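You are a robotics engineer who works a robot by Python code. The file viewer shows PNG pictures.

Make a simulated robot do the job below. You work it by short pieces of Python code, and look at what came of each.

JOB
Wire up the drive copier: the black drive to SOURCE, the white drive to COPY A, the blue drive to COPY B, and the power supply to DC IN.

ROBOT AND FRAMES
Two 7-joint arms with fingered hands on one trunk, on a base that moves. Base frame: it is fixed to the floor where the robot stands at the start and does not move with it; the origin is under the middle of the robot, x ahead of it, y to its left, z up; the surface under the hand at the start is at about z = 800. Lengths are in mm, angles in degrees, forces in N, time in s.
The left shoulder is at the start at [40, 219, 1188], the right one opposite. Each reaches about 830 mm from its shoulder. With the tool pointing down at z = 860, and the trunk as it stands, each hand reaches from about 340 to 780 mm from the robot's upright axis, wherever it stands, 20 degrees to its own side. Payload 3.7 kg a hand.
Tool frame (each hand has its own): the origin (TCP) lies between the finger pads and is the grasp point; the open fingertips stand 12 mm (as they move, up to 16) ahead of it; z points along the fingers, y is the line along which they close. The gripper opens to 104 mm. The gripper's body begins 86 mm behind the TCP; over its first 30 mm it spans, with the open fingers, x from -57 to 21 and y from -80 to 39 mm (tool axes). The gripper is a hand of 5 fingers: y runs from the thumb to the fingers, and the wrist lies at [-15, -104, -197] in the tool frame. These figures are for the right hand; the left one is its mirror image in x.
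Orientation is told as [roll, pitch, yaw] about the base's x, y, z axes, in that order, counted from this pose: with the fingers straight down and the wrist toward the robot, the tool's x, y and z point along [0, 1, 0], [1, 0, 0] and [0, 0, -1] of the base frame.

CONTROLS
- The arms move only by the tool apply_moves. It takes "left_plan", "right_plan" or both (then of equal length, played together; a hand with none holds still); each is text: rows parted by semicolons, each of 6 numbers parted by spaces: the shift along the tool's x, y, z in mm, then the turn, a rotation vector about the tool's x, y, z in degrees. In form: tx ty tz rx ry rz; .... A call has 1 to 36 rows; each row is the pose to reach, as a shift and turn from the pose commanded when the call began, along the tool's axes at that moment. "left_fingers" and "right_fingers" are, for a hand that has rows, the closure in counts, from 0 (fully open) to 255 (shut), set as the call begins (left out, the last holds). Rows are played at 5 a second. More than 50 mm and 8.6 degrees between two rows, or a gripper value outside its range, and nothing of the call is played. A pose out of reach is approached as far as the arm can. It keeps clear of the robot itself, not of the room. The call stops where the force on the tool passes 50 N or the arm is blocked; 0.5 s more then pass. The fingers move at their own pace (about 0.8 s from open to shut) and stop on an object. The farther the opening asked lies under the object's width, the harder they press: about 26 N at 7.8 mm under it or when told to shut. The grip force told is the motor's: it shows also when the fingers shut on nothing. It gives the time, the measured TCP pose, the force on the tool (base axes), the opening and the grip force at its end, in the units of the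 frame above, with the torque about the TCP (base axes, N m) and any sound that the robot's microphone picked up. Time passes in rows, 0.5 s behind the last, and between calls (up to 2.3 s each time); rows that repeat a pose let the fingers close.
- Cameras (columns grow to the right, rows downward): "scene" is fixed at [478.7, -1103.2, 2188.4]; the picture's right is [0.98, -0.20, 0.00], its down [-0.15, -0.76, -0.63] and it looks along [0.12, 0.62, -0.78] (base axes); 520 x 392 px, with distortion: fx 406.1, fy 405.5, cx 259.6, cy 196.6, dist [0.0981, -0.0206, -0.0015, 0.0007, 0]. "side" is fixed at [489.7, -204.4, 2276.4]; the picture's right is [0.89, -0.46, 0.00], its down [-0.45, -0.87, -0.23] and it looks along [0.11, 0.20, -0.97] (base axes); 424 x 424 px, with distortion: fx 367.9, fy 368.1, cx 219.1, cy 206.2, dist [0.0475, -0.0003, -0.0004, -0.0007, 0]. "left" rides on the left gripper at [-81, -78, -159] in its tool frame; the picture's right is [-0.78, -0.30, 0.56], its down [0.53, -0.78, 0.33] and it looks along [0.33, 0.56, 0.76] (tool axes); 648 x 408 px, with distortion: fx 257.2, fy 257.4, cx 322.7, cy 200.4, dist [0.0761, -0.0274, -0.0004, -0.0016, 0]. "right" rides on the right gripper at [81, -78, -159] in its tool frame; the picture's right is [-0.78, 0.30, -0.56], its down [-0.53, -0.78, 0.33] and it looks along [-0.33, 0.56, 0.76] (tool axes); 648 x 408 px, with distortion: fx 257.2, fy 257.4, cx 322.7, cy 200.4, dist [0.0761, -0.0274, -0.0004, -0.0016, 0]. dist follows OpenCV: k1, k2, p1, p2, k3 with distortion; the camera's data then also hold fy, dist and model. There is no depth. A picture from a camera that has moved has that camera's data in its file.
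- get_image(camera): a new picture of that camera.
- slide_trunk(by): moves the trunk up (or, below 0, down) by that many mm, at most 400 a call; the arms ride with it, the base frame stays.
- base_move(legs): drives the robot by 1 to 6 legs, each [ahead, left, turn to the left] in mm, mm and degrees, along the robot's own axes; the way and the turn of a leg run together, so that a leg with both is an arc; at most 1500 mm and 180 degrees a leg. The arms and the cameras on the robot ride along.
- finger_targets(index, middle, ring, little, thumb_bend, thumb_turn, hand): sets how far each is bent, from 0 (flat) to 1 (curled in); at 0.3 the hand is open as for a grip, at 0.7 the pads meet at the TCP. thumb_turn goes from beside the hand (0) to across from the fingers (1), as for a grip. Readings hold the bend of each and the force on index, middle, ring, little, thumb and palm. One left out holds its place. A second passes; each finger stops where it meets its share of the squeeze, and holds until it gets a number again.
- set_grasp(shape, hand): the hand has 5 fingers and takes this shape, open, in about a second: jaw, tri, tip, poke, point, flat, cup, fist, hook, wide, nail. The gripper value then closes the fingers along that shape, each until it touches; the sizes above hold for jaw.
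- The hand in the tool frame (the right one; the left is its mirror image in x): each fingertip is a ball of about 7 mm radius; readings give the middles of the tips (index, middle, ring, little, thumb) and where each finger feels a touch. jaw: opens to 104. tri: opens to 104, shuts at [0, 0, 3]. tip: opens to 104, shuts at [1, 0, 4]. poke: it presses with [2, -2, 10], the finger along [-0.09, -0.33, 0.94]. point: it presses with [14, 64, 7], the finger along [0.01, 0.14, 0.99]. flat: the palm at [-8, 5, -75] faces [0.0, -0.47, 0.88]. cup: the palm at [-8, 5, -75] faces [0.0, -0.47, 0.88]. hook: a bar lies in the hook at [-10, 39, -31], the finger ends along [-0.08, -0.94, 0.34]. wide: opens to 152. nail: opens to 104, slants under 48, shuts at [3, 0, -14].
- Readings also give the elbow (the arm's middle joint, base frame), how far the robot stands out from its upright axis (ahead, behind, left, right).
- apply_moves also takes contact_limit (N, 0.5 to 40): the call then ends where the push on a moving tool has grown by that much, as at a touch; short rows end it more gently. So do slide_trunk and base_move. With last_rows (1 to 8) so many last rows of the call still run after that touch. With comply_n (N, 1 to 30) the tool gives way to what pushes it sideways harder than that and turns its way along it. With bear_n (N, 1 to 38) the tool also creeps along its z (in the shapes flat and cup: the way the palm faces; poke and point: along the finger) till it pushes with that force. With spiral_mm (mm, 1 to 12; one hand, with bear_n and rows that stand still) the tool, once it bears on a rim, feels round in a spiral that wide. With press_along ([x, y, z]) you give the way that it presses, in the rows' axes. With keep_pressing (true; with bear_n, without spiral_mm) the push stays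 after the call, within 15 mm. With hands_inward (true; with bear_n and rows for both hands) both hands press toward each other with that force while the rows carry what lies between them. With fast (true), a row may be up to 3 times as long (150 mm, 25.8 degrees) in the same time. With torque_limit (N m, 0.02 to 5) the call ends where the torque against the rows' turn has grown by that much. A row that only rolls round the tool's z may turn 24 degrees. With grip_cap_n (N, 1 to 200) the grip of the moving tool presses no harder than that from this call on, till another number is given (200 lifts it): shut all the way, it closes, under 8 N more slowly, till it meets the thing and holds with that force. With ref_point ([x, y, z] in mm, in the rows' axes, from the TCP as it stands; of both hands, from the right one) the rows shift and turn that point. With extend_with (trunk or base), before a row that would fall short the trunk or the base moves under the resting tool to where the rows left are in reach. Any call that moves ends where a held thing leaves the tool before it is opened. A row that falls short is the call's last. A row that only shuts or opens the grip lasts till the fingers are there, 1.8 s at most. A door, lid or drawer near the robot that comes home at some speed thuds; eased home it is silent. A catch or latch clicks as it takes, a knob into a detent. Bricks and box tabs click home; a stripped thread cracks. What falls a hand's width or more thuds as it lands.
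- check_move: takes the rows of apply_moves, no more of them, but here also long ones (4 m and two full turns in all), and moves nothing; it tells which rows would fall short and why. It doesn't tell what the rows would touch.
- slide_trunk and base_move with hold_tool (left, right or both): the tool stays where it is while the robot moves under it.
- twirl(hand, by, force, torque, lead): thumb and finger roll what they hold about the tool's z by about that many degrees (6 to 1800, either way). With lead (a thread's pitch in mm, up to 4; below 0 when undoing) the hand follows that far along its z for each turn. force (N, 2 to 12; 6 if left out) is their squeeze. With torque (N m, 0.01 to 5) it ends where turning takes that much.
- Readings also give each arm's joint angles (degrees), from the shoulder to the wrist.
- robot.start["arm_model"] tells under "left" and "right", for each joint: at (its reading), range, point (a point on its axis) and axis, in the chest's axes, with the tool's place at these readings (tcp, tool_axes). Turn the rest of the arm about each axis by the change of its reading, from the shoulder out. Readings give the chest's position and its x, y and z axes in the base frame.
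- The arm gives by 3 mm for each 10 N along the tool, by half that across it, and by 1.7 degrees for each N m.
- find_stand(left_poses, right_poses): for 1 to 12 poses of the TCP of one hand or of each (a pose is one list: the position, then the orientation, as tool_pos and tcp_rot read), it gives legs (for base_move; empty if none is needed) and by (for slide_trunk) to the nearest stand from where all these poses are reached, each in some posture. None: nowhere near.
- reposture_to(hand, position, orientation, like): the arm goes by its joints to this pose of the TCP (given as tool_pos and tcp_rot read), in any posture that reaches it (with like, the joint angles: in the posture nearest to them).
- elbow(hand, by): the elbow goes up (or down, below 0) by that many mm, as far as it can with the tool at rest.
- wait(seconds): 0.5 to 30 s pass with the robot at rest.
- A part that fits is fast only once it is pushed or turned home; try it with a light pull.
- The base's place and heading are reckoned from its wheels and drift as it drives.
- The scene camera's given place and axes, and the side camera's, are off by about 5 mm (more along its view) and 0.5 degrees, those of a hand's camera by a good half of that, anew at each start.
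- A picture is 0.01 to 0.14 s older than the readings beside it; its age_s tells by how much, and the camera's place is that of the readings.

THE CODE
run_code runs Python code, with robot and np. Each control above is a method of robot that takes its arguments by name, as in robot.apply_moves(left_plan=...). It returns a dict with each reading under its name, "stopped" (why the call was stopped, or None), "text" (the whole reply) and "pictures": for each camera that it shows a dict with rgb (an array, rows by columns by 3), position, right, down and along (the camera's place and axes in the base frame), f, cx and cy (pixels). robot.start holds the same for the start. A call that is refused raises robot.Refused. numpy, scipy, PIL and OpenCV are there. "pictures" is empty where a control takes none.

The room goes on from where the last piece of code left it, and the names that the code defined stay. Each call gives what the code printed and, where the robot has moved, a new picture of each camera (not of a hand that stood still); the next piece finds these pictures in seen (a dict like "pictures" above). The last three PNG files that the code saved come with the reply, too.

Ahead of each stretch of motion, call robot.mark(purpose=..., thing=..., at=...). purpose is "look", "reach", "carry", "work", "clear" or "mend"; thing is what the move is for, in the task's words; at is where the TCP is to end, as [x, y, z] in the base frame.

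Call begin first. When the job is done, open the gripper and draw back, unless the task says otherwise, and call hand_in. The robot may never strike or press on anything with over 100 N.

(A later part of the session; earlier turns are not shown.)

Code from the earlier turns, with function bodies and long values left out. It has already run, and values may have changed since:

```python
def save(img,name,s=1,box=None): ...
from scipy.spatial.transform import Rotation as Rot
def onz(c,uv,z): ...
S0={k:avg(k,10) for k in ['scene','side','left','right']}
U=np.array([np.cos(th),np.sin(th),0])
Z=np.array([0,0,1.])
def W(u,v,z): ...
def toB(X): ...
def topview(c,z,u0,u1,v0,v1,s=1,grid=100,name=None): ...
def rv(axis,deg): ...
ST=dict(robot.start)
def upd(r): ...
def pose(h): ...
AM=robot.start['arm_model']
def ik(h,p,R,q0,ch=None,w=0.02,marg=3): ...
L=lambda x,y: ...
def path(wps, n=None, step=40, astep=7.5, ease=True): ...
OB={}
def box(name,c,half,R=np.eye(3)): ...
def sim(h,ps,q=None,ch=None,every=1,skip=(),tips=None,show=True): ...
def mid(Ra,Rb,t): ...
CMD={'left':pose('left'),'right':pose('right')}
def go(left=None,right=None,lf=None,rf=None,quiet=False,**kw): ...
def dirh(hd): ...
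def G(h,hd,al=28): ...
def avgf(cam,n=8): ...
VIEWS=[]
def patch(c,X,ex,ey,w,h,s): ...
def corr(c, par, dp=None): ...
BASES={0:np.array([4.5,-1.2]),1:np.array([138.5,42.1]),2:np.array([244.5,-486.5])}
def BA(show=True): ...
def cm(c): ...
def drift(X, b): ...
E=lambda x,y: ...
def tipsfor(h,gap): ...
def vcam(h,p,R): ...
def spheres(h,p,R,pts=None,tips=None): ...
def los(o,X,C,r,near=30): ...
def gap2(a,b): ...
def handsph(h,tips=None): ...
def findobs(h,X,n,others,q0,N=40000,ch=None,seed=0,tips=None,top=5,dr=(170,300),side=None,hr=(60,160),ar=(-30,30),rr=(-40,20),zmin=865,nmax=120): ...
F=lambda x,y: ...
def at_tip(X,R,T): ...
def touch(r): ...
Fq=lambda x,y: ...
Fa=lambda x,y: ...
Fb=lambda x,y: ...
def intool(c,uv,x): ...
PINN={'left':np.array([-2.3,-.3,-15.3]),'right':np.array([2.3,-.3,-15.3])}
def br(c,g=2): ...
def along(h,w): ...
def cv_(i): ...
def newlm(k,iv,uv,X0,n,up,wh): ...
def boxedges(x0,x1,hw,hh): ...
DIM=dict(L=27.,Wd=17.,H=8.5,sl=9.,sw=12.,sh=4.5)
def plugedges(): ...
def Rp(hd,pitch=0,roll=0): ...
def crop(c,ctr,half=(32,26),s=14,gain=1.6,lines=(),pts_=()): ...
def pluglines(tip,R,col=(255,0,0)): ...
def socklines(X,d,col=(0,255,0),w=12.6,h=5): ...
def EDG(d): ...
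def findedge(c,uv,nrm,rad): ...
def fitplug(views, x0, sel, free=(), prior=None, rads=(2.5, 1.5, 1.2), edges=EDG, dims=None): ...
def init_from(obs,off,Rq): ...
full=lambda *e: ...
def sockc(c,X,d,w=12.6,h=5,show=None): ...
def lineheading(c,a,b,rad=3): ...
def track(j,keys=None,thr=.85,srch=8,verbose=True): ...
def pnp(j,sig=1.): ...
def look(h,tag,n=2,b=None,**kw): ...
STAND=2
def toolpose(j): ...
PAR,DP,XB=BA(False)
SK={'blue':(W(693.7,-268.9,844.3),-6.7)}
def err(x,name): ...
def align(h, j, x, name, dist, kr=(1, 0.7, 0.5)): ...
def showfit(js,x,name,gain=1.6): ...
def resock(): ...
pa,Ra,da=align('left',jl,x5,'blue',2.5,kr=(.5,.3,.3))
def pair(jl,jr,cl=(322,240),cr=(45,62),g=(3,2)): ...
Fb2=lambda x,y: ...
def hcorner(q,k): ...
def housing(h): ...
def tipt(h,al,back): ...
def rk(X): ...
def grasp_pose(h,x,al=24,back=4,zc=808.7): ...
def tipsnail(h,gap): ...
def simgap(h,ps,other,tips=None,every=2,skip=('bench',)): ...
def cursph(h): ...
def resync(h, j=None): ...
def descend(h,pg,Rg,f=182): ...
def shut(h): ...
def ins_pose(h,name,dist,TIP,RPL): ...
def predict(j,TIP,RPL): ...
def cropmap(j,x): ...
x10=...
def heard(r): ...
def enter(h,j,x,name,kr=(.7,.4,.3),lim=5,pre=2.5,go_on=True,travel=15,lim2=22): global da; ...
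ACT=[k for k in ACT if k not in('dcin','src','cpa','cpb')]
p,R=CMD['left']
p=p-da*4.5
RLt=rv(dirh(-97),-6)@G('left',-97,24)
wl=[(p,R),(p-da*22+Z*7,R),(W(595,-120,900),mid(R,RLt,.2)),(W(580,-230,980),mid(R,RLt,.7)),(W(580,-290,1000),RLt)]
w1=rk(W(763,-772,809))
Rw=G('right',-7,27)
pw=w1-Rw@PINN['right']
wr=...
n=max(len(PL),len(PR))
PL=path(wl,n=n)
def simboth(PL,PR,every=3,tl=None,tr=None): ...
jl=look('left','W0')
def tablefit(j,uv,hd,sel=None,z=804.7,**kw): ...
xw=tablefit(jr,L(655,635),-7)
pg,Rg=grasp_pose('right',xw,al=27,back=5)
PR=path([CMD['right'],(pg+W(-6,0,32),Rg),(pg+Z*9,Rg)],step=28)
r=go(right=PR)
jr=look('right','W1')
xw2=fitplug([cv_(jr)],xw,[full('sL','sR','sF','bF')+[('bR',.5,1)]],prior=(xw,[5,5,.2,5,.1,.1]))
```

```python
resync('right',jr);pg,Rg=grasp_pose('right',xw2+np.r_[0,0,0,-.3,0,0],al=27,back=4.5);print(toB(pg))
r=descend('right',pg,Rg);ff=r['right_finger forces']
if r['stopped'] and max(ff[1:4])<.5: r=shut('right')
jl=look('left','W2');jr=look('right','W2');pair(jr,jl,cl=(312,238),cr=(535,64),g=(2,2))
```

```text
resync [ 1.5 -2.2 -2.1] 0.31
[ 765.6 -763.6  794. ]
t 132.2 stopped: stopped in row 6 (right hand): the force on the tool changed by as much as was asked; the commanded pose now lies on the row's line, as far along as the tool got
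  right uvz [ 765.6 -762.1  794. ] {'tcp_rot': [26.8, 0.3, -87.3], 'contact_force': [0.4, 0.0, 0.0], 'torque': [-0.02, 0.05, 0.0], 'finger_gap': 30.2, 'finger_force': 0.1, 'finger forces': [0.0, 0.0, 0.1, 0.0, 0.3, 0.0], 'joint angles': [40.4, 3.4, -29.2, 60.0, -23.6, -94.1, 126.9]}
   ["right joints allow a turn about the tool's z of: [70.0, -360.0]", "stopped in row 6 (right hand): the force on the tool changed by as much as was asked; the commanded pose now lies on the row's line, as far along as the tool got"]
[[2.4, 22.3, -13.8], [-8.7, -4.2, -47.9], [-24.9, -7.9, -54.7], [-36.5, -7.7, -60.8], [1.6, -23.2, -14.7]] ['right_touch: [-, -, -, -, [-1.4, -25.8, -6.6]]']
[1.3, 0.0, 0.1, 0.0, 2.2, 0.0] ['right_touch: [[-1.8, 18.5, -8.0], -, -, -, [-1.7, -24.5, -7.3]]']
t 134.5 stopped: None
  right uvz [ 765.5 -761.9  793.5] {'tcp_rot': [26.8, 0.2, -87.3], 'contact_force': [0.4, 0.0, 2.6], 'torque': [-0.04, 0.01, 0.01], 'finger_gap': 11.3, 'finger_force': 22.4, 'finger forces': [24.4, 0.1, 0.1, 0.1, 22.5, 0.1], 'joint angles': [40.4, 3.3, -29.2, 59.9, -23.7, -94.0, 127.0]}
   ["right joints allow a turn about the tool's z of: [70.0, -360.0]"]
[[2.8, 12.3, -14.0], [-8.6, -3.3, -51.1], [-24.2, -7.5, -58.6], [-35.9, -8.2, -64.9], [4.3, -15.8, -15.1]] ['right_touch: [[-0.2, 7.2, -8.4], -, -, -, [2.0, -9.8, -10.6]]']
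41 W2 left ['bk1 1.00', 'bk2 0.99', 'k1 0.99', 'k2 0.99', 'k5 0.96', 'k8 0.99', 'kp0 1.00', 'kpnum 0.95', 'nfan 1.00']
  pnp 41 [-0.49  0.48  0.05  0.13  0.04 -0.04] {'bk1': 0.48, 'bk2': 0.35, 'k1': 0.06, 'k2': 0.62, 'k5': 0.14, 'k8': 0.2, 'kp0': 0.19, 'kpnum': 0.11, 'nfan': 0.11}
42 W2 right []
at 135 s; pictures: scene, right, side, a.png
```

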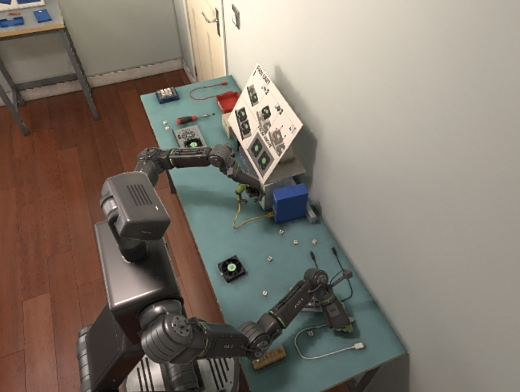

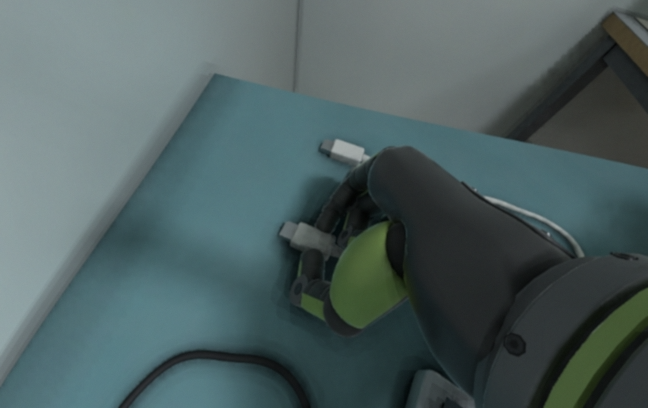

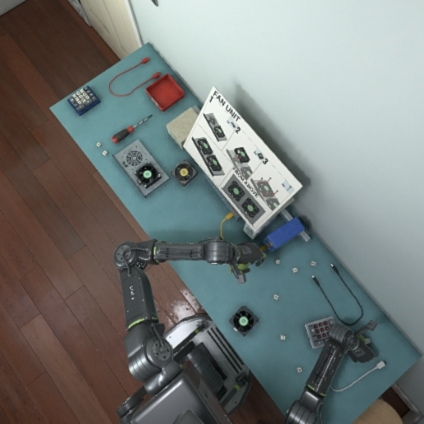

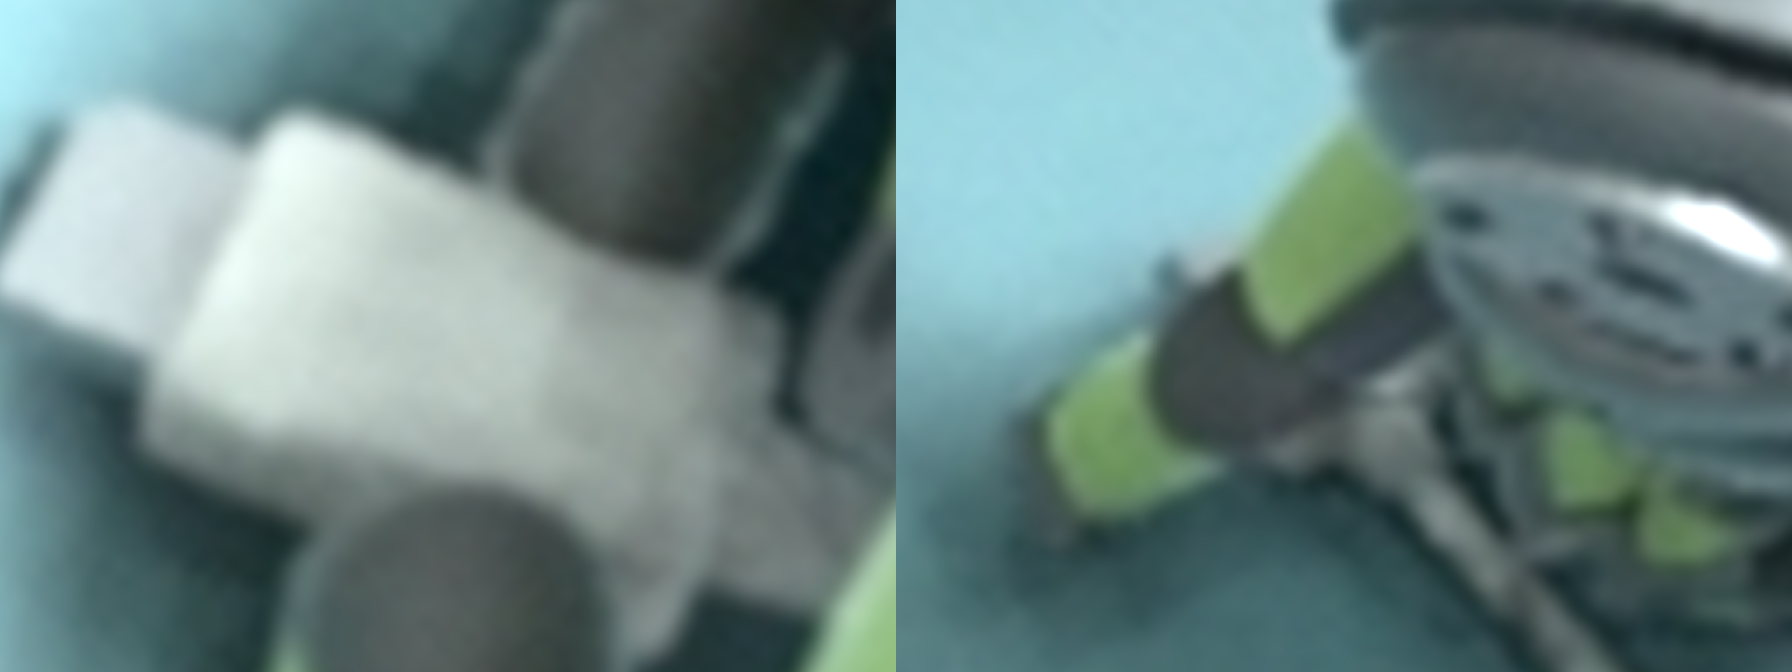

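```python
import inspect
print(DIM); print({k:(toB(v[0]).round(1),v[1]) for k,v in SK.items()}); print(list(OB.keys())); print(ACT); print(BASES,PAR['b'],STAND)
```

```text
{'L': np.float64(27.93507400276026), 'Wd': np.float64(16.164798067591644), 'H': np.float64(8.927455716293691), 'sl': np.float64(9.167476279960919), 'sw': np.float64(12.388343658019291), 'sh': 4.5}
{'blue': (array([ 693.6, -268.8,  844. ]), -6.7), 'src': (array([682.5,  28.5, 845.6]), np.float64(-3.699532042203785)), 'cpa': (array([679.2, -28.8, 844.5]), np.float64(-3.699532042203785)), 'cpb': (array([675.2, -85.8, 844.5]), np.float64(-3.699532042203785)), 'dcin': (array([686.2,  83.2, 845.9]), np.float64(-3.699532042203785)), 'white': (array([ 678.5, -186.3,  844.4]), 4.0), 'now': (array([674.5, -85.6, 845.1]), np.float64(-3.699532042203785))}
['bench', 'wall', 'board', 'black', 'white', 'blue', 'copier', 'psu', 'plate', 'fan', 'tray', 'foot', 'oldfan', 'keypad', 'block', 'rail']
['bk1', 'bk2', 'k1', 'k2', 'k5', 'k8', 'kp0', 'kpnum', 'nfan', 'ofan', 'wblank', 'wdata', 'wsock']
{0: array([ 4.5, -1.2]), 1: array([138.5,  42.1]), 2: array([ 244.5, -486.5])} {1: array([ 1. ,  0.3, -0.1]), 2: array([ 4.2, -8.5, -0.2])} 2
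at 135 s; pictures: none, as the robot has not moved
```

```python
print({k:(toB(v[0]).round(),v[2].round()) for k,v in OB.items()})
print(ST['text'])
sc=avgf('scene',4);sd=avgf('side',4)
save(sc['rgb'],'a.png',2.4);save(sd['rgb'],'b.png',2.6)
save(br(cv_(42),1.6),'c.png',2)
```

```text
{'bench': (array([620., -75., 781.]), array([265., 855.,  21.])), 'wall': (array([ 945., -550., 1250.]), array([  55., 1450., 1250.])), 'board': (array([ 755.,    5., 1103.]), array([  3., 210., 150.])), 'black': (array([762., 199., 884.]), array([64., 29., 82.])), 'white': (array([ 738., -172.,  885.]), array([63., 27., 83.])), 'blue': (array([ 753., -268.,  885.]), array([63., 27., 83.])), 'copier': (array([736.,  -4., 847.]), array([ 68., 122.,  45.])), 'psu': (array([749., 322., 841.]), array([61., 52., 39.])), 'plate': (array([506., 310., 821.]), array([ 64., 120.,  19.])), 'fan': (array([ 452., -420.,  816.]), array([48., 45., 14.])), 'tray': (array([785., 522., 821.]), array([65., 68., 19.])), 'foot': (array([772.,   5., 970.]), array([ 94., 210.,   2.])), 'oldfan': (array([636., 180., 816.]), array([46., 42., 14.])), 'keypad': (array([ 657., -648.,  818.]), array([58., 44., 17.])), 'block': (array([ 455., -788.,  824.]), array([57., 20., 22.])), 'rail': (array([848.,  24., 824.]), array([ 14., 376.,  22.]))}
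time: 134.5
left_tool_pos: [625.9, -175.1, 1000.8]
left_tcp_rot: [-23.9, 5.9, 4.1]
left_contact_force: [-0.2, -0.6, -0.4]
left_mean force: [0.1, -0.1, 0.27]
left_torque: [0.01, 0.03, 0.02]
left_finger_gap: 22.9
left_finger_force: 0.1
left_shape: nail
left_bend: [0.71, 0.93, 0.95, 0.96, 0.5, 1.0]
left_finger forces: [0.0, 0.1, 0.0, 0.0, 0.1, 0.0]
left_fingertips: [[-1.7, 19.5, -13.4], [9.1, -3.0, -47.3], [24.6, -8.3, -55.0], [37.1, -8.3, -62.5], [-2.7, -20.2, -14.6]]
left_joint angles: [36.5, 64.3, -25.4, 120.0, 76.7, -73.8, 43.3]
left_elbow: [286.3, 30.0, 1083.4]
right_tool_pos: [897.9, -600.3, 793.5]
right_tcp_rot: [26.8, 0.2, -87.3]
right_contact_force: [0.4, 0.0, 2.6]
right_mean force: [-0.12, 1.06, 3.06]
right_torque: [-0.04, 0.01, 0.01]
right_finger_gap: 11.3
right_finger_force: 22.4
right_shape: nail
right_bend: [0.74, 0.95, 0.97, 0.98, 0.5, 1.0]
right_finger forces: [24.4, 0.1, 0.1, 0.1, 22.5, 0.1]
right_fingertips: [[2.8, 12.3, -14.0], [-8.6, -3.3, -51.1], [-24.2, -7.5, -58.6], [-35.9, -8.2, -64.9], [4.3, -15.8, -15.1]]
right_touch: [[-0.2, 7.2, -8.4], -, -, -, [2.0, -9.8, -10.6]]
right_joint angles: [40.4, 3.3, -29.2, 59.9, -23.7, -94.0, 127.0]
right_elbow: [541.7, -664.0, 957.9]
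right joints allow a turn about the tool's z of: [70.0, -360.0]
trunk travel left (down, up): [-424.0, 47.0]
robot x, y, heading: [244.6, -486.5, 11.1]
stands out: [632.0, 326.0, 581.0, 297.0]
chest position: [245.6, -485.9, 1187.6]
chest axes: [[0.9812, 0.193, -0.002], [-0.193, 0.9812, -0.0015], [0.0017, 0.0019, 1.0]]
at 135 s; pictures: a.png, b.png, c.png
```

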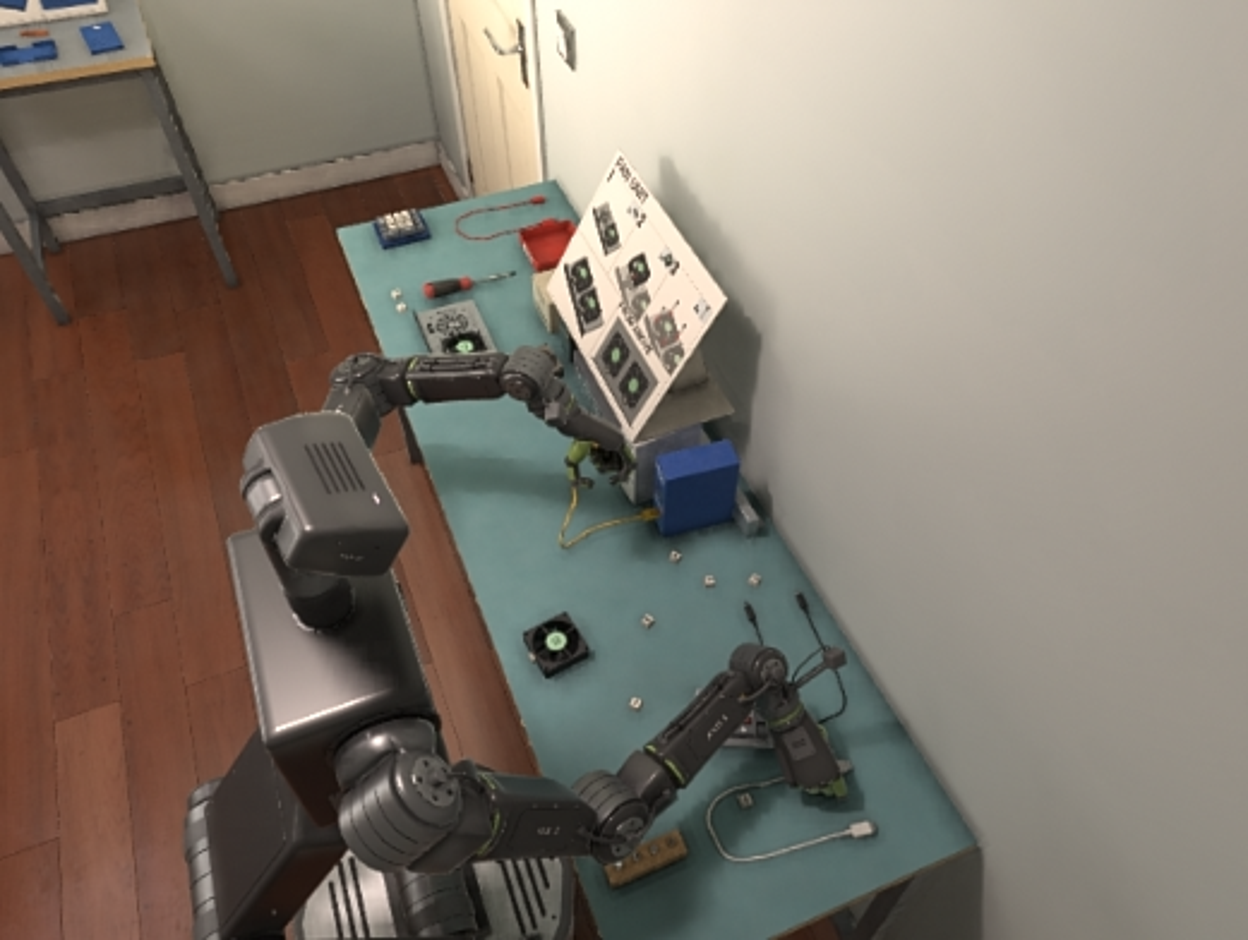

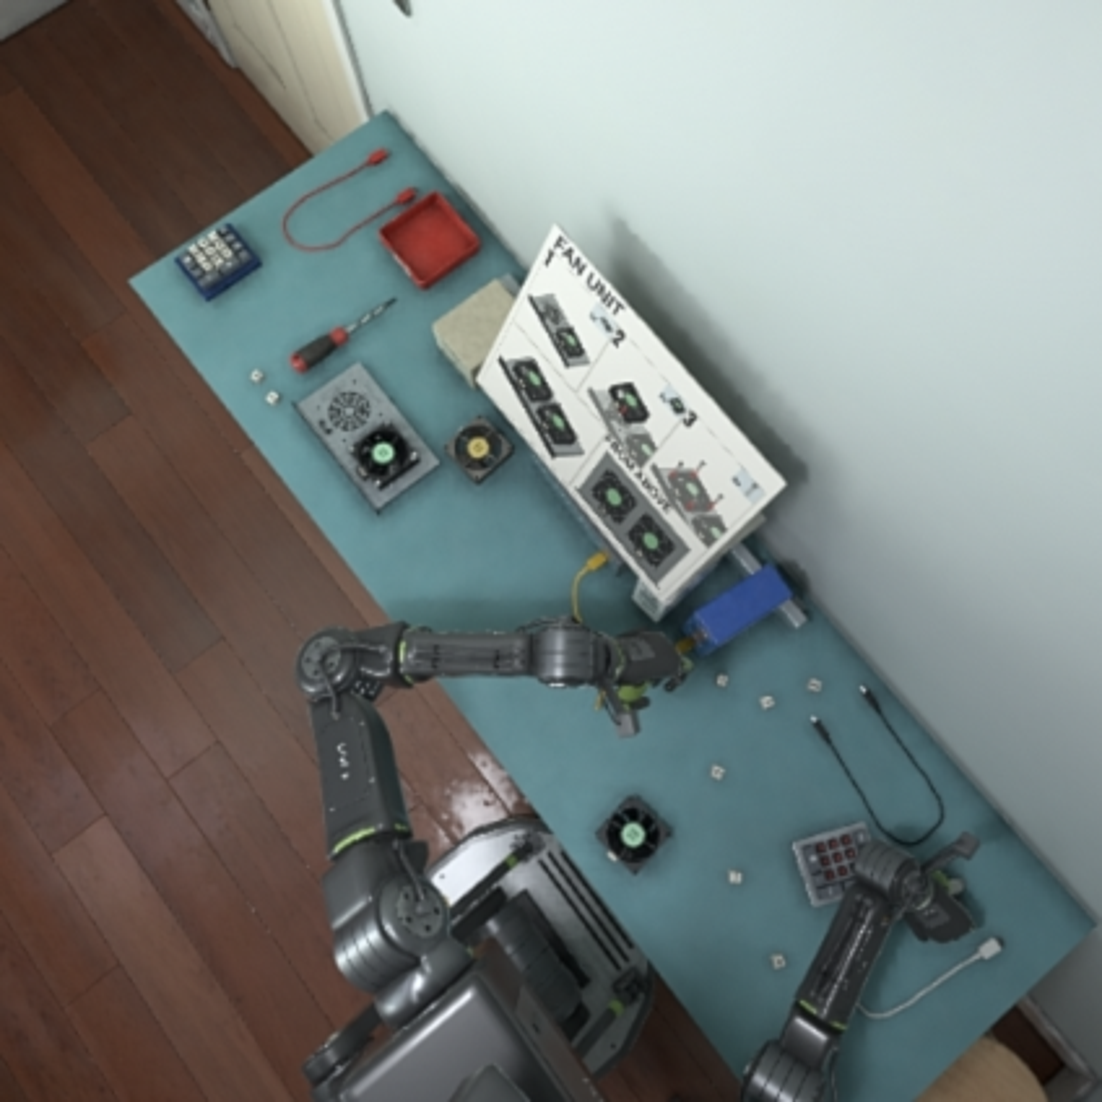

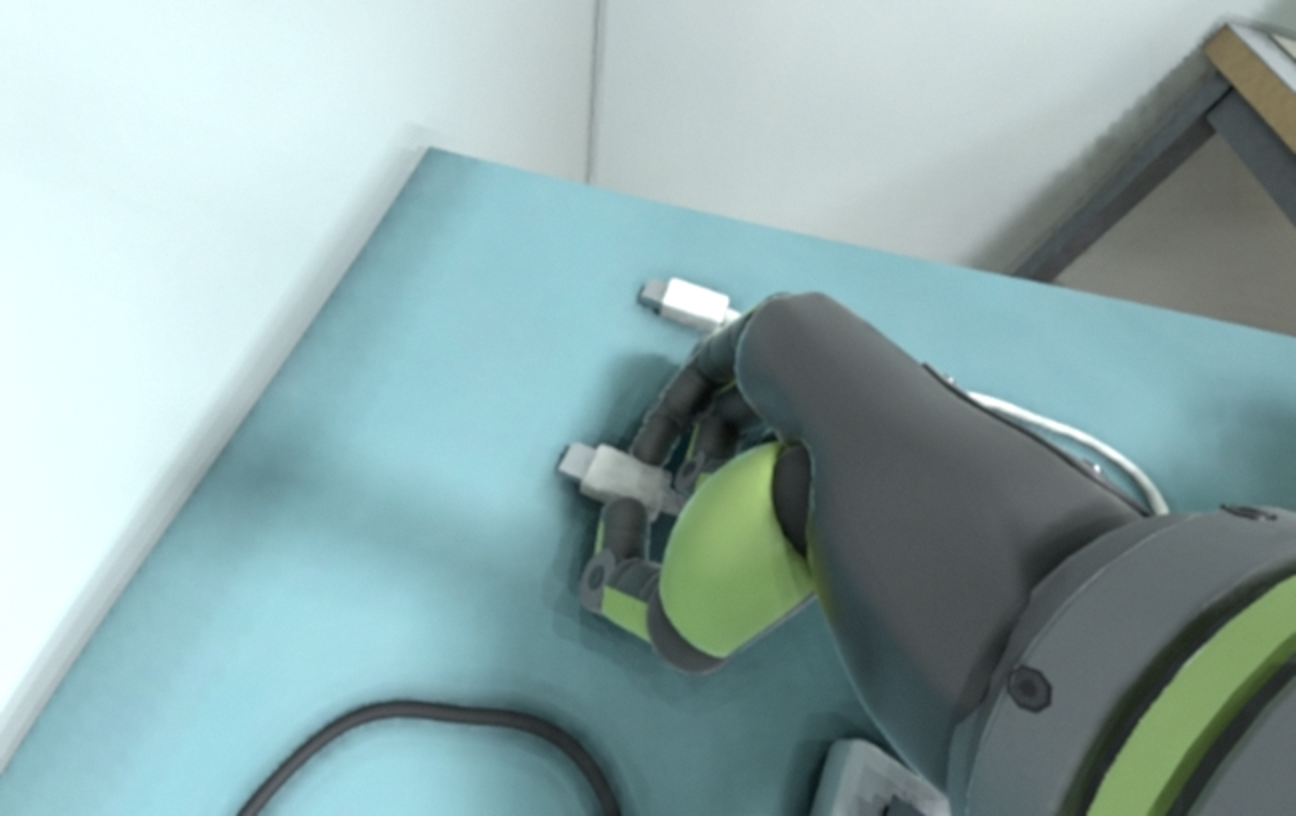

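```python
print(toB(xw2[:3]),xw2[3:])
DIMW=dict(DIM);DIMW.update(L=27.2,Wd=17.3,H=10.5)
x=fitplug([cv_(42)],xw2[:6].copy(),[full('sL','sR','sF','bF')+[('bL',.6,1),('bR',.7,1)]],prior=(xw2[:6],[5,5,.6,8,1.5,2]),rads=(3,2,1.3),dims=DIMW)
showfit([42],x,None,1.3)
pt,Rt_=toolpose(42);TIPW=Rt_.T@(x[:3]-pt);RPLW=Rt_.T@Rp(*x[3:6]);print(TIPW,tipt('right',27,4));print(Rot.from_matrix(RPLW@ (G('right',0,27).T@Rp(0)).T).as_rotvec()*57.3)
# cable track from start pictures
im=topview(S0['side'] if 'side' in S0 else sd,803,380,900,-940,-300,s=1.6,grid=50,name='b.png')
im=topview(sd,803,380,900,-940,-300,s=1.6,grid=50,name='c.png')
```

```text
[ 790.9 -777.8  804.8] [-8. -0. -0.]
tip [ 792.28 -779.39  804.78] hpr [-10.12   9.22   2.06] {} sd [0.19 0.32 0.59 1.   1.89 1.1 ] 
  res {'0sL': 0.05, '0sR': -0.21, '0sF': 0.05, '0bF': -0.05, '0bL': -0.43, '0bR': 0.06}
[28.1  1.8  1.1] [26.3 -0.8  0.3]
[1.  9.4 2.1]
at 135 s; pictures: a.png, b.png, c.png
```

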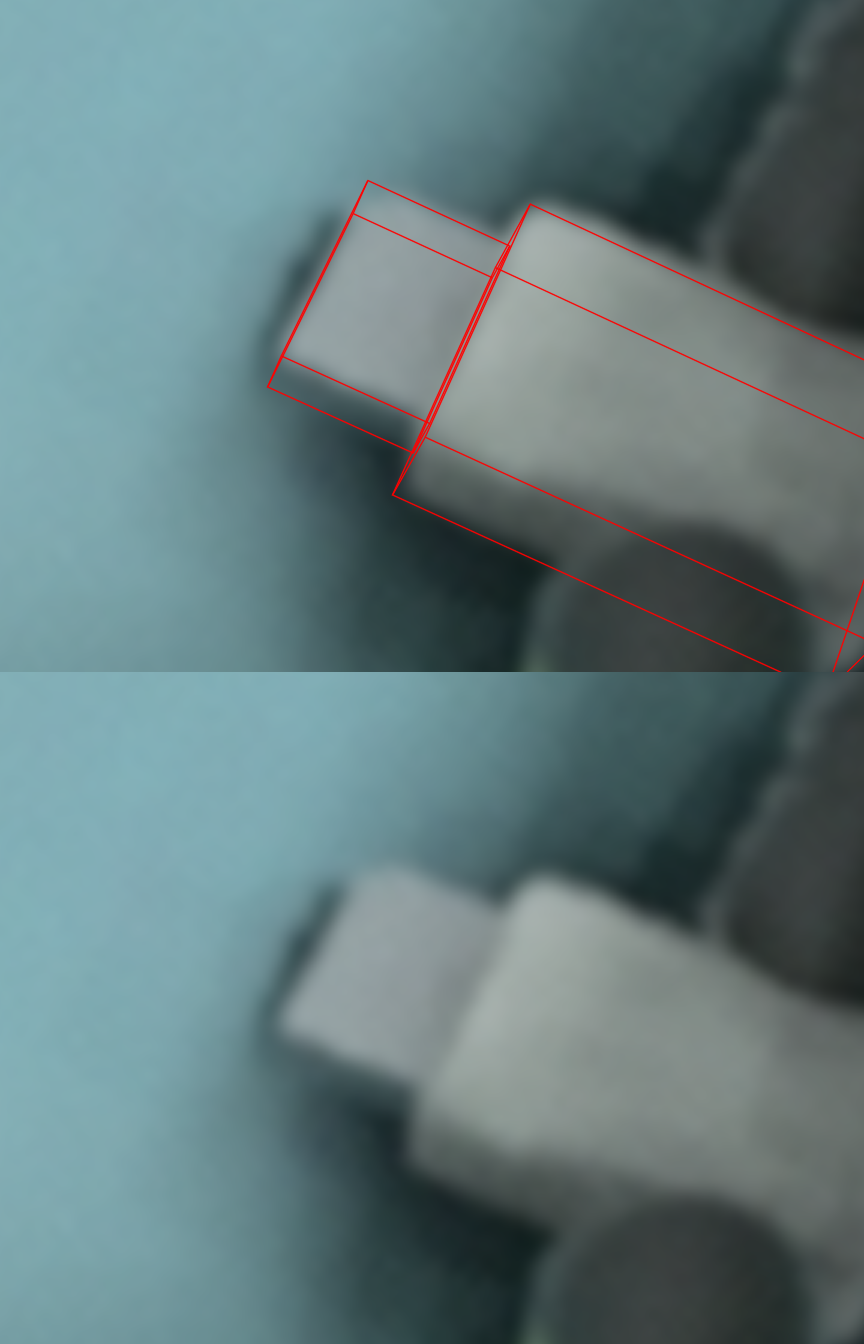

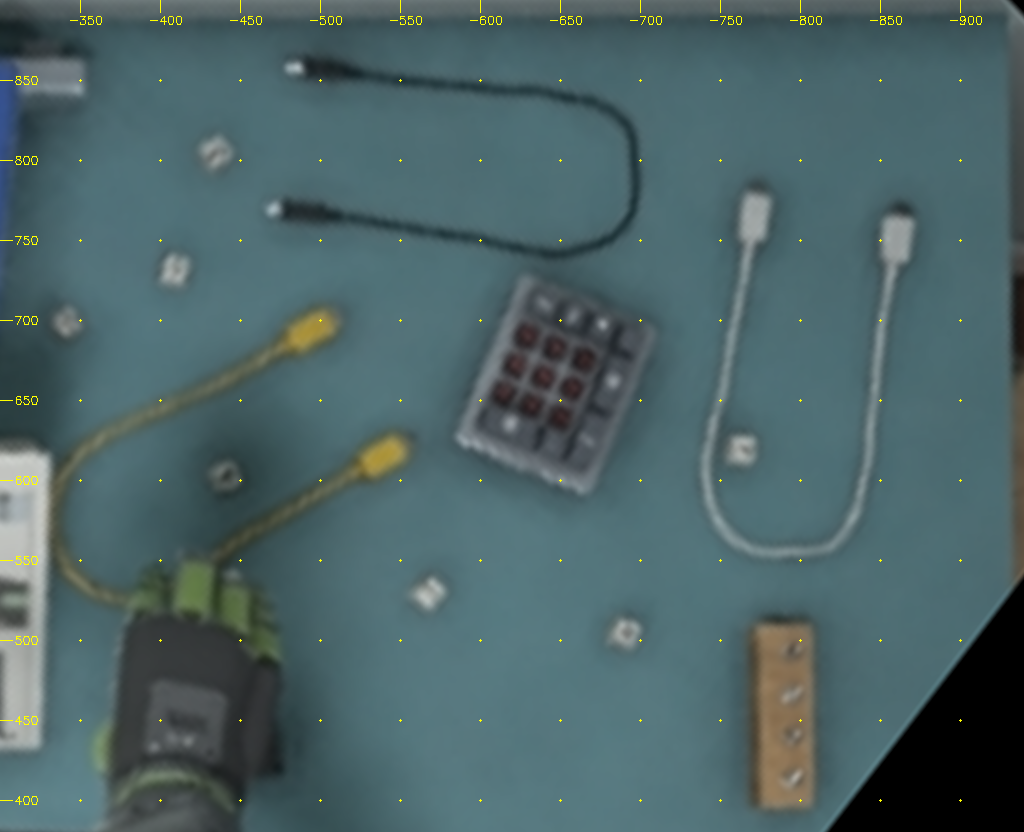

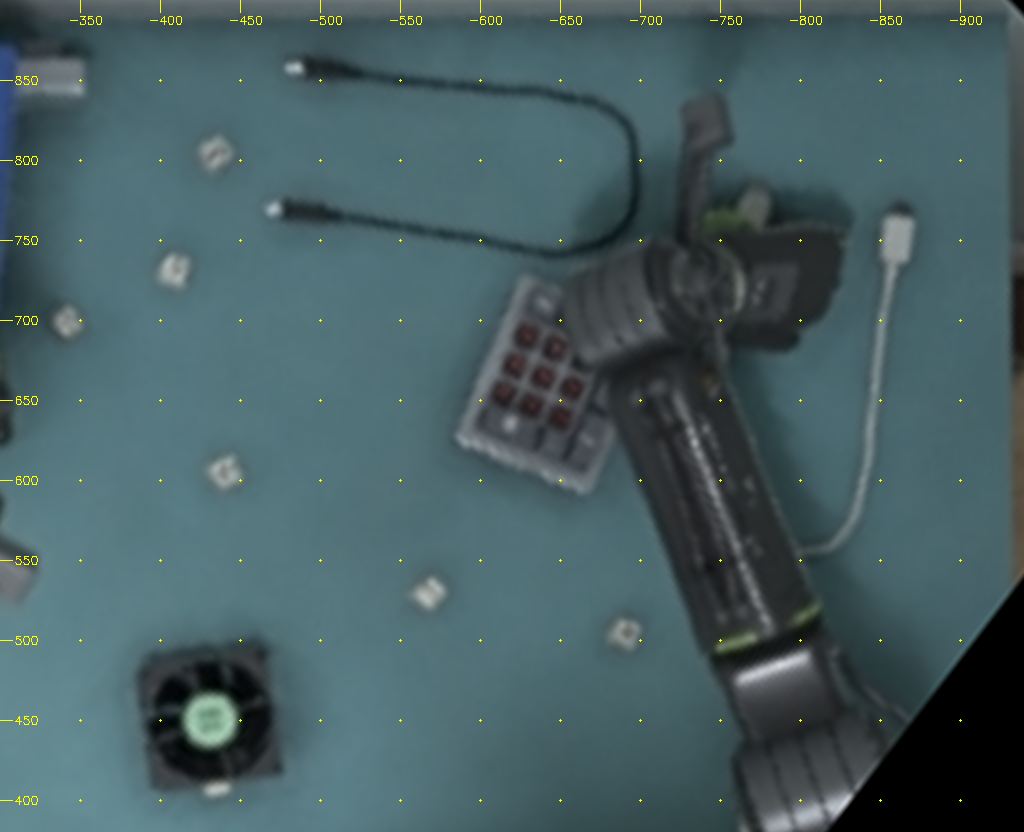

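```python
x=fitplug([cv_(42)],xw2[:6].copy(),[full('sL','sR','sF','bF')+[('bR',.7,1)]],prior=(xw2[:6],[5,5,.5,8,.5,1]),rads=(3,2,1.3),dims=DIMW)
pt,Rt_=toolpose(42);TIPW=Rt_.T@(x[:3]-pt);RPLW=Rt_.T@Rp(*x[3:6]);print(TIPW)
p0,R0=CMD['right'];print(toB(p0),toB(pose('right')[0]))
wp=[(p0+Z*16,R0),(W(752,-757,850),G('right',-8,33)),(W(700,-748,925),G('right',0,48)),(W(615,-755,1005),G('right',25,62)),(W(560,-790,1110),G('right',55,75)),(W(545,-810,1260),G('right',75,88)),(W(520,-815,1400),G('right',80,95))]
PEEL=[(p0+Z*7,R0),(p0+Z*16,R0)]+path(wp,step=34,astep=7)
print(len(PEEL));tr=tipsnail('right',11)
qpe=simgap('right',PEEL,cursph('left'),tr,2)
```

```text
tip [ 792.24 -779.51  804.8 ] hpr [-10.76   9.22   0.07] {} sd [0.18 0.25 0.48 1.01 1.81 0.9 ] 
  res {'0sL': 0.02, '0sR': 0.02, '0sF': 0.07, '0bF': -0.04, '0bR': 0.04}
[28.1  1.9  1.1]
[ 765.5 -761.9  793.5] [ 765.5 -761.9  793.5]
26
r 0 [ 766. -762.  800.] [ 41.   3. -29.  59. -23. -94. 127.] err0 ('keypad', np.float64(28.3), 1) other 301
r 2 [ 760. -760.  828.] [ 40.   5. -29.  67. -24. -98. 126.] err0 ('keypad', np.float64(24.7), 26) other 292
r 4 [ 732. -753.  884.] [  32.   10.  -31.   90.  -28. -102.  125.] err0 ('block', np.float64(37.7), 49) other 277
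r 6 [ 694. -747.  932.] [  25.   16.  -33.  110.  -30. -102.  124.] err0 ('block', np.float64(43.6), 49) other 286
r 8 [ 652. -748.  969.] [ 17.  25. -30. 127. -23. -96. 122.] err0 ('block', np.float64(80.7), 39) other 336
r 10 [ 616. -755. 1004.] [  8.  36. -22. 140. -13. -85. 123.] err0 ('block', np.float64(132.2), 40) other 400
r 11 [ 602. -760. 1024.] [  2.  39. -13. 141.  -4. -73. 120.] err15 ('block', np.float64(149.5), 41) other 414
r 12 [ 589. -767. 1043.] [ -5.  52.  -3. 141.   8. -58. 125.] err24 ('block', np.float64(166.1), 26) other 424
r 13 [ 577. -775. 1063.] [-20.  65.  10. 141.  16. -43. 132.] err24 ('block', np.float64(182.8), 26) other 432
r 14 [ 567. -783. 1085.] [-36.  68.  29. 141.  25. -33. 129.] err17 ('block', np.float64(201.6), 26) other 435
r 15 [ 560. -790. 1109.] [-47.  68.  44. 141.  38. -26. 120.] err6 ('block', np.float64(223.3), 26) other 435
r 16 [ 556. -795. 1136.] [-53.  68.  55. 140.  54. -22. 110.] err0 ('block', np.float64(248.7), 26) other 436
r 18 [ 550. -804. 1199.] [-47.  69.  62. 133. 100. -26.  75.] err0 ('block', np.float64(308.6), 26) other 436
r 20 [ 544. -810. 1265.] [-35.  72.  61. 125. 123. -34.  62.] err0 ('wall', np.float64(321.0), 13) other 437
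r 22 [ 535. -814. 1327.] [-31.  76.  66. 121. 128. -38.  67.] err0 ('wall', np.float64(329.0), 13) other 438
r 24 [ 523. -815. 1384.] [-28.  81.  70. 116. 132. -41.  71.] err0 ('wall', np.float64(338.7), 3) other 439
r 25 [ 520. -815. 1400.] [-27.  83.  71. 115. 133. -42.  72.] err0 ('wall', np.float64(341.2), 3) other 439
at 135 s; pictures: none, as the robot has not moved
```

```python
print(AM['right']['range'])
def trial(os,pp,show=False):
    wp=[(p0+Z*16,R0)]+[(W(*p),G('right',*o)) for p,o in zip(pp,os)]
    P=[(p0+Z*7,R0),(p0+Z*16,R0)]+path(wp,step=34,astep=7)
    q=np.array(ST['right_joint angles'],float);Q=[];E=[]
    for p,R in P:
        q,e,_=ik('right',p,R,q);Q.append(q);E.append(e)
    Q=np.array(Q);rg=np.array(AM['right']['range'])
    print(os,len(P),'maxerr %.1f'%max(E),'margin',np.minimum(Q-rg[:,0],rg[:,1]-Q).min(0).round(),'travel',np.abs(np.diff(Q,axis=0)).sum(0).round(),'maxstep',np.abs(np.diff(Q,axis=0)).max().round(),Q[-1].round())
    return P,Q
pp=[(752,-757,850),(700,-750,925),(625,-762,1005),(580,-800,1110),(565,-825,1260),(530,-840,1400)]
for os in([(-4,29),(15,33),(42,40),(70,52),(85,70),(90,85)],[(-4,29),(20,32),(50,38),(80,48),(95,62),(100,75)],[(-4,29),(15,30),(40,33),(65,40),(80,52),(90,65)],[(-2,28),(22,30),(55,35),(85,50),(100,72),(100,92)]):
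    P,Q=trial(os,pp)
```

```text
[[-66.0, 170.0], [-23.0, 147.0], [-147.0, 147.0], [2.0, 144.0], [-164.0, 164.0], [-115.0, 115.0], [-172.0, 172.0]]
[(-4, 29), (15, 33), (42, 40), (70, 52), (85, 70), (90, 85)] 26 maxerr 0.0 margin [ 80.  26. 117.   7.  58.  11.  45.] travel [ 77.  48.  67. 118. 129.  34.  80.] maxstep 12.0 [ 63.  51.  17.  96. 106. -92.  76.]
[(-4, 29), (20, 32), (50, 38), (80, 48), (95, 62), (100, 75)] 28 maxerr 0.0 margin [ 82.  26. 117.  11.  54.  12.  45.] travel [ 85.  48.  66. 123. 133.  41.  88.] maxstep 11.0 [  76.   51.    6.   84.  110. -103.   65.]
[(-4, 29), (15, 30), (40, 33), (65, 40), (80, 52), (90, 65)] 25 maxerr 0.0 margin [ 88.  26. 117.   8.  68.   3.  45.] travel [ 75.  45.  63. 125. 120.  24.  69.] maxstep 11.0 [  82.   48.    7.   88.   96. -112.   68.]
[(-2, 28), (22, 30), (55, 35), (85, 50), (100, 72), (100, 92)] 28 maxerr 0.0 margin [ 83.  26. 117.  13.  51.  13.  45.] travel [ 68.  44.  56. 111. 137.  41. 106.] maxstep 11.0 [ 61.  48.  18.  91. 113. -92.  73.]
at 135 s; pictures: none, as the robot has not moved
```

```python
PEEL,Q=trial([(-2,28),(22,30),(55,35),(85,50),(100,72),(100,90)],pp)
simgap('right',PEEL,cursph('left'),tr,3)
k=[i for i,(p,R) in enumerate(PEEL) if p[2]>1000][0];print(k)
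robot.mark(purpose='carry',thing='white cable, first plug to COPY A',at=PEEL[k][0].round().tolist())
r=go(right=PEEL[:k+1])
print(r['right_fingertips'],touch(r))
sc=avgf('scene',3);save(sc['rgb'],'a.png',4,box=(230,230,430,392));save(br(avgf('right',2),1.4),'b.png',1.6)
```

```text
[(-2, 28), (22, 30), (55, 35), (85, 50), (100, 72), (100, 90)] 28 maxerr 0.0 margin [ 83.  26. 117.  13.  51.  13.  45.] travel [ 70.  45.  57. 112. 137.  40. 105.] maxstep 11.0 [ 63.  48.  17.  90. 113. -93.  72.]
r 0 [ 766. -762.  800.] [ 41.   3. -29.  59. -23. -94. 127.] err0 ('keypad', np.float64(28.3), 1) other 301
r 3 [ 749. -756.  856.] [  38.    8.  -30.   79.  -21. -100.  117.] err0 ('keypad', np.float64(41.0), 26) other 296
r 6 [ 707. -751.  916.] [  31.   19.  -28.  105.  -10. -102.  101.] err0 ('block', np.float64(51.2), 49) other 325
r 9 [ 662. -752.  964.] [ 26.  29. -20. 123.   8. -99.  88.] err0 ('block', np.float64(94.0), 49) other 376
r 12 [ 622. -764. 1011.] [ 20.  39.  -5. 131.  34. -91.  75.] err0 ('block', np.float64(152.2), 49) other 413
r 15 [ 592. -786. 1068.] [ 18.  42.  15. 126.  65. -87.  57.] err0 ('block', np.float64(181.8), 49) other 418
r 18 [ 576. -807. 1141.] [ 27.  44.  21. 113.  88. -93.  47.] err0 ('block', np.float64(189.4), 49) other 419
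r 21 [ 568. -822. 1237.] [ 43.  46.  19.  99. 103. -97.  50.] err0 ('block', np.float64(209.9), 49) other 421
r 24 [ 551. -834. 1329.] [ 55.  47.  18.  92. 110. -97.  61.] err0 ('block', np.float64(239.4), 49) other 422
r 27 [ 530. -840. 1400.] [ 63.  48.  17.  90. 113. -93.  72.] err0 ('block', np.float64(260.1), 48) other 423
12
t 137.6 stopped: None
  right uvz [ 620.1 -764.8 1010. ] {'tcp_rot': [35.9, 0.4, -21.9], 'contact_force': [-0.2, 0.1, 0.5], 'torque': [-0.02, 0.01, -0.02], 'finger_gap': 9.6, 'finger_force': 12.1, 'finger forces': [12.2, 0.1, 0.0, 0.0, 12.2, 0.0], 'joint angles': [20.6, 37.4, -3.9, 131.5, 33.5, -92.7, 73.9]}
   ["right joints allow a turn about the tool's z of: [90.0, -240.0]"]
[[5.0, 12.1, -12.8], [-8.6, -1.9, -58.9], [-25.7, -2.9, -66.4], [-36.9, -5.3, -71.7], [3.2, -15.0, -14.2]] ['right_touch: [[3.4, 7.2, -10.4], -, -, -, [1.3, -9.7, -10.8]]']
at 138 s; pictures: scene, right, side, a.png, b.png
```

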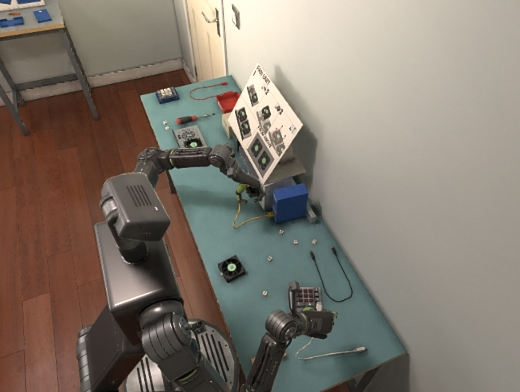

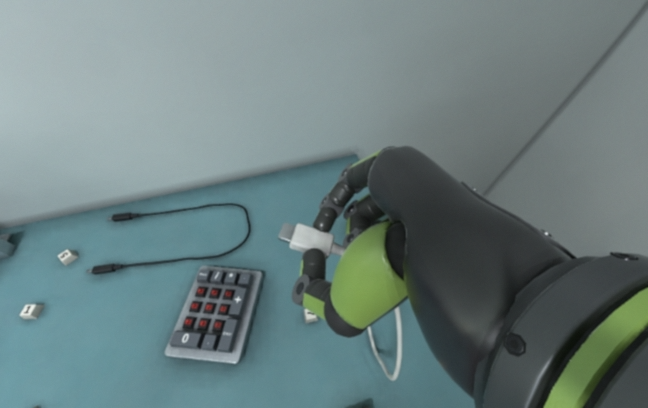

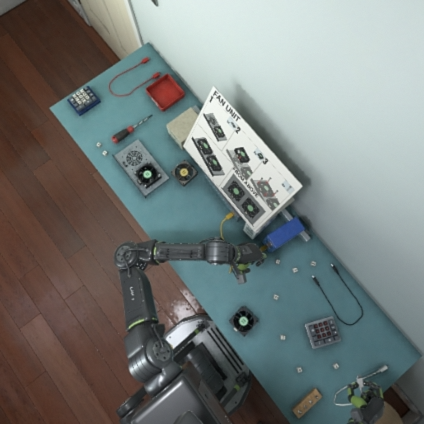

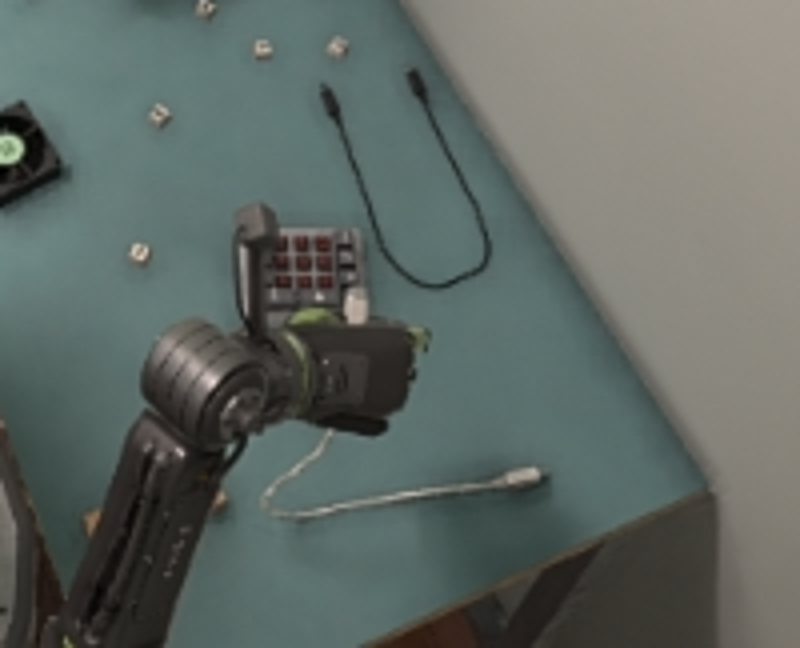

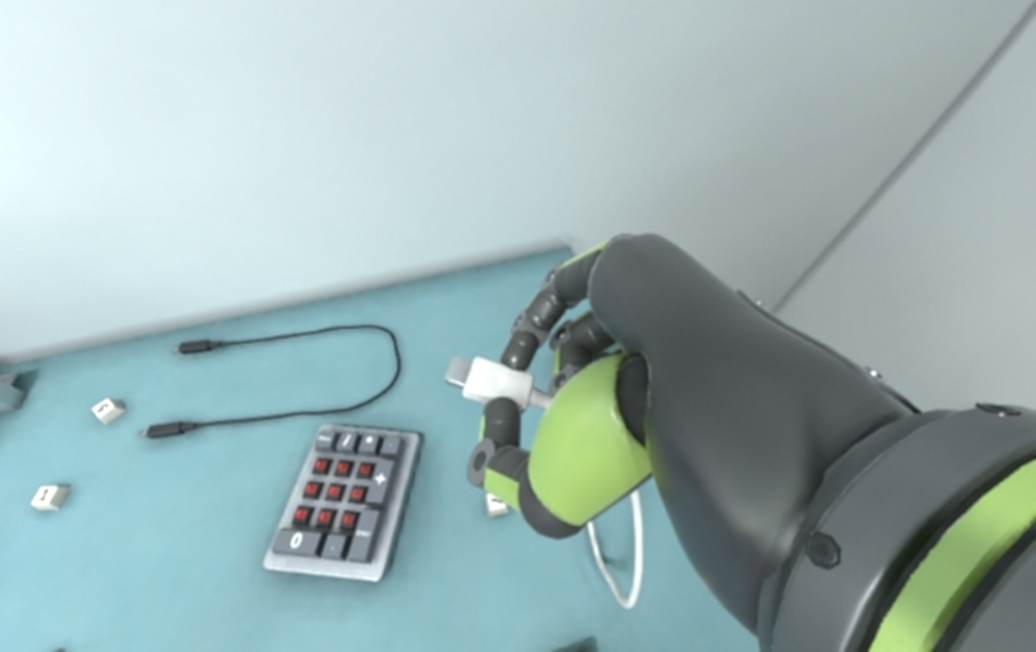

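```python
robot.mark(purpose='carry',thing='white cable, first plug to COPY A',at=PEEL[-1][0].round().tolist())
r=go(right=PEEL[k+1:])
print(r['right_fingertips'],touch(r))
jl=look('left','whang');jr=look('right','whang')
sc=avgf('scene',3);save(sc['rgb'],'a.png',3,box=(200,180,520,392));save(br(cv_(jr),1.4),'b.png',1.6);save(br(cv_(jl),2),'c.png',1.6)
```

```text
t 141.7 stopped: None
  right uvz [ 527.9 -840.4 1399.1] {'tcp_rot': [90.3, 0.2, 21.0], 'contact_force': [-0.9, 0.7, -0.3], 'torque': [0.02, 0.01, 0.03], 'finger_gap': 9.9, 'finger_force': 11.8, 'finger forces': [12.4, 0.1, 0.0, 0.0, 12.5, 0.0], 'joint angles': [61.8, 50.5, 15.2, 91.5, 115.5, -90.7, 72.7]}
   ["right joints allow a turn about the tool's z of: [60.0, -140.0]"]
[[4.3, 12.0, -13.2], [-8.6, -1.9, -58.9], [-25.0, -4.7, -65.2], [-37.3, -6.2, -70.5], [4.0, -14.8, -13.6]] ['right_touch: [[2.0, 6.7, -11.0], -, -, -, [1.9, -9.8, -10.6]]']
43 whang left ['bk1 1.00', 'bk2 1.00', 'k1 0.97', 'k2 0.99', 'k5 0.96', 'k8 0.96', 'kp0 1.00', 'kpnum 0.97', 'nfan 1.00']
  pnp 43 [-1.1  -0.3  -0.1   0.02  0.11 -0.02] {'bk1': 0.54, 'bk2': 0.32, 'k1': 0.02, 'k2': 0.72, 'k5': 0.15, 'k8': 0.26, 'kp0': 0.21, 'kpnum': 0.15, 'nfan': 0.15}
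44 whang right ['nfan 1.00']
  pnp 44 [ 0.26 -0.14 -0.19 -0.07 -0.07 -0.04] {'nfan': 0.05}
at 147 s; pictures: scene, right, side, a.png, b.png, c.png
```

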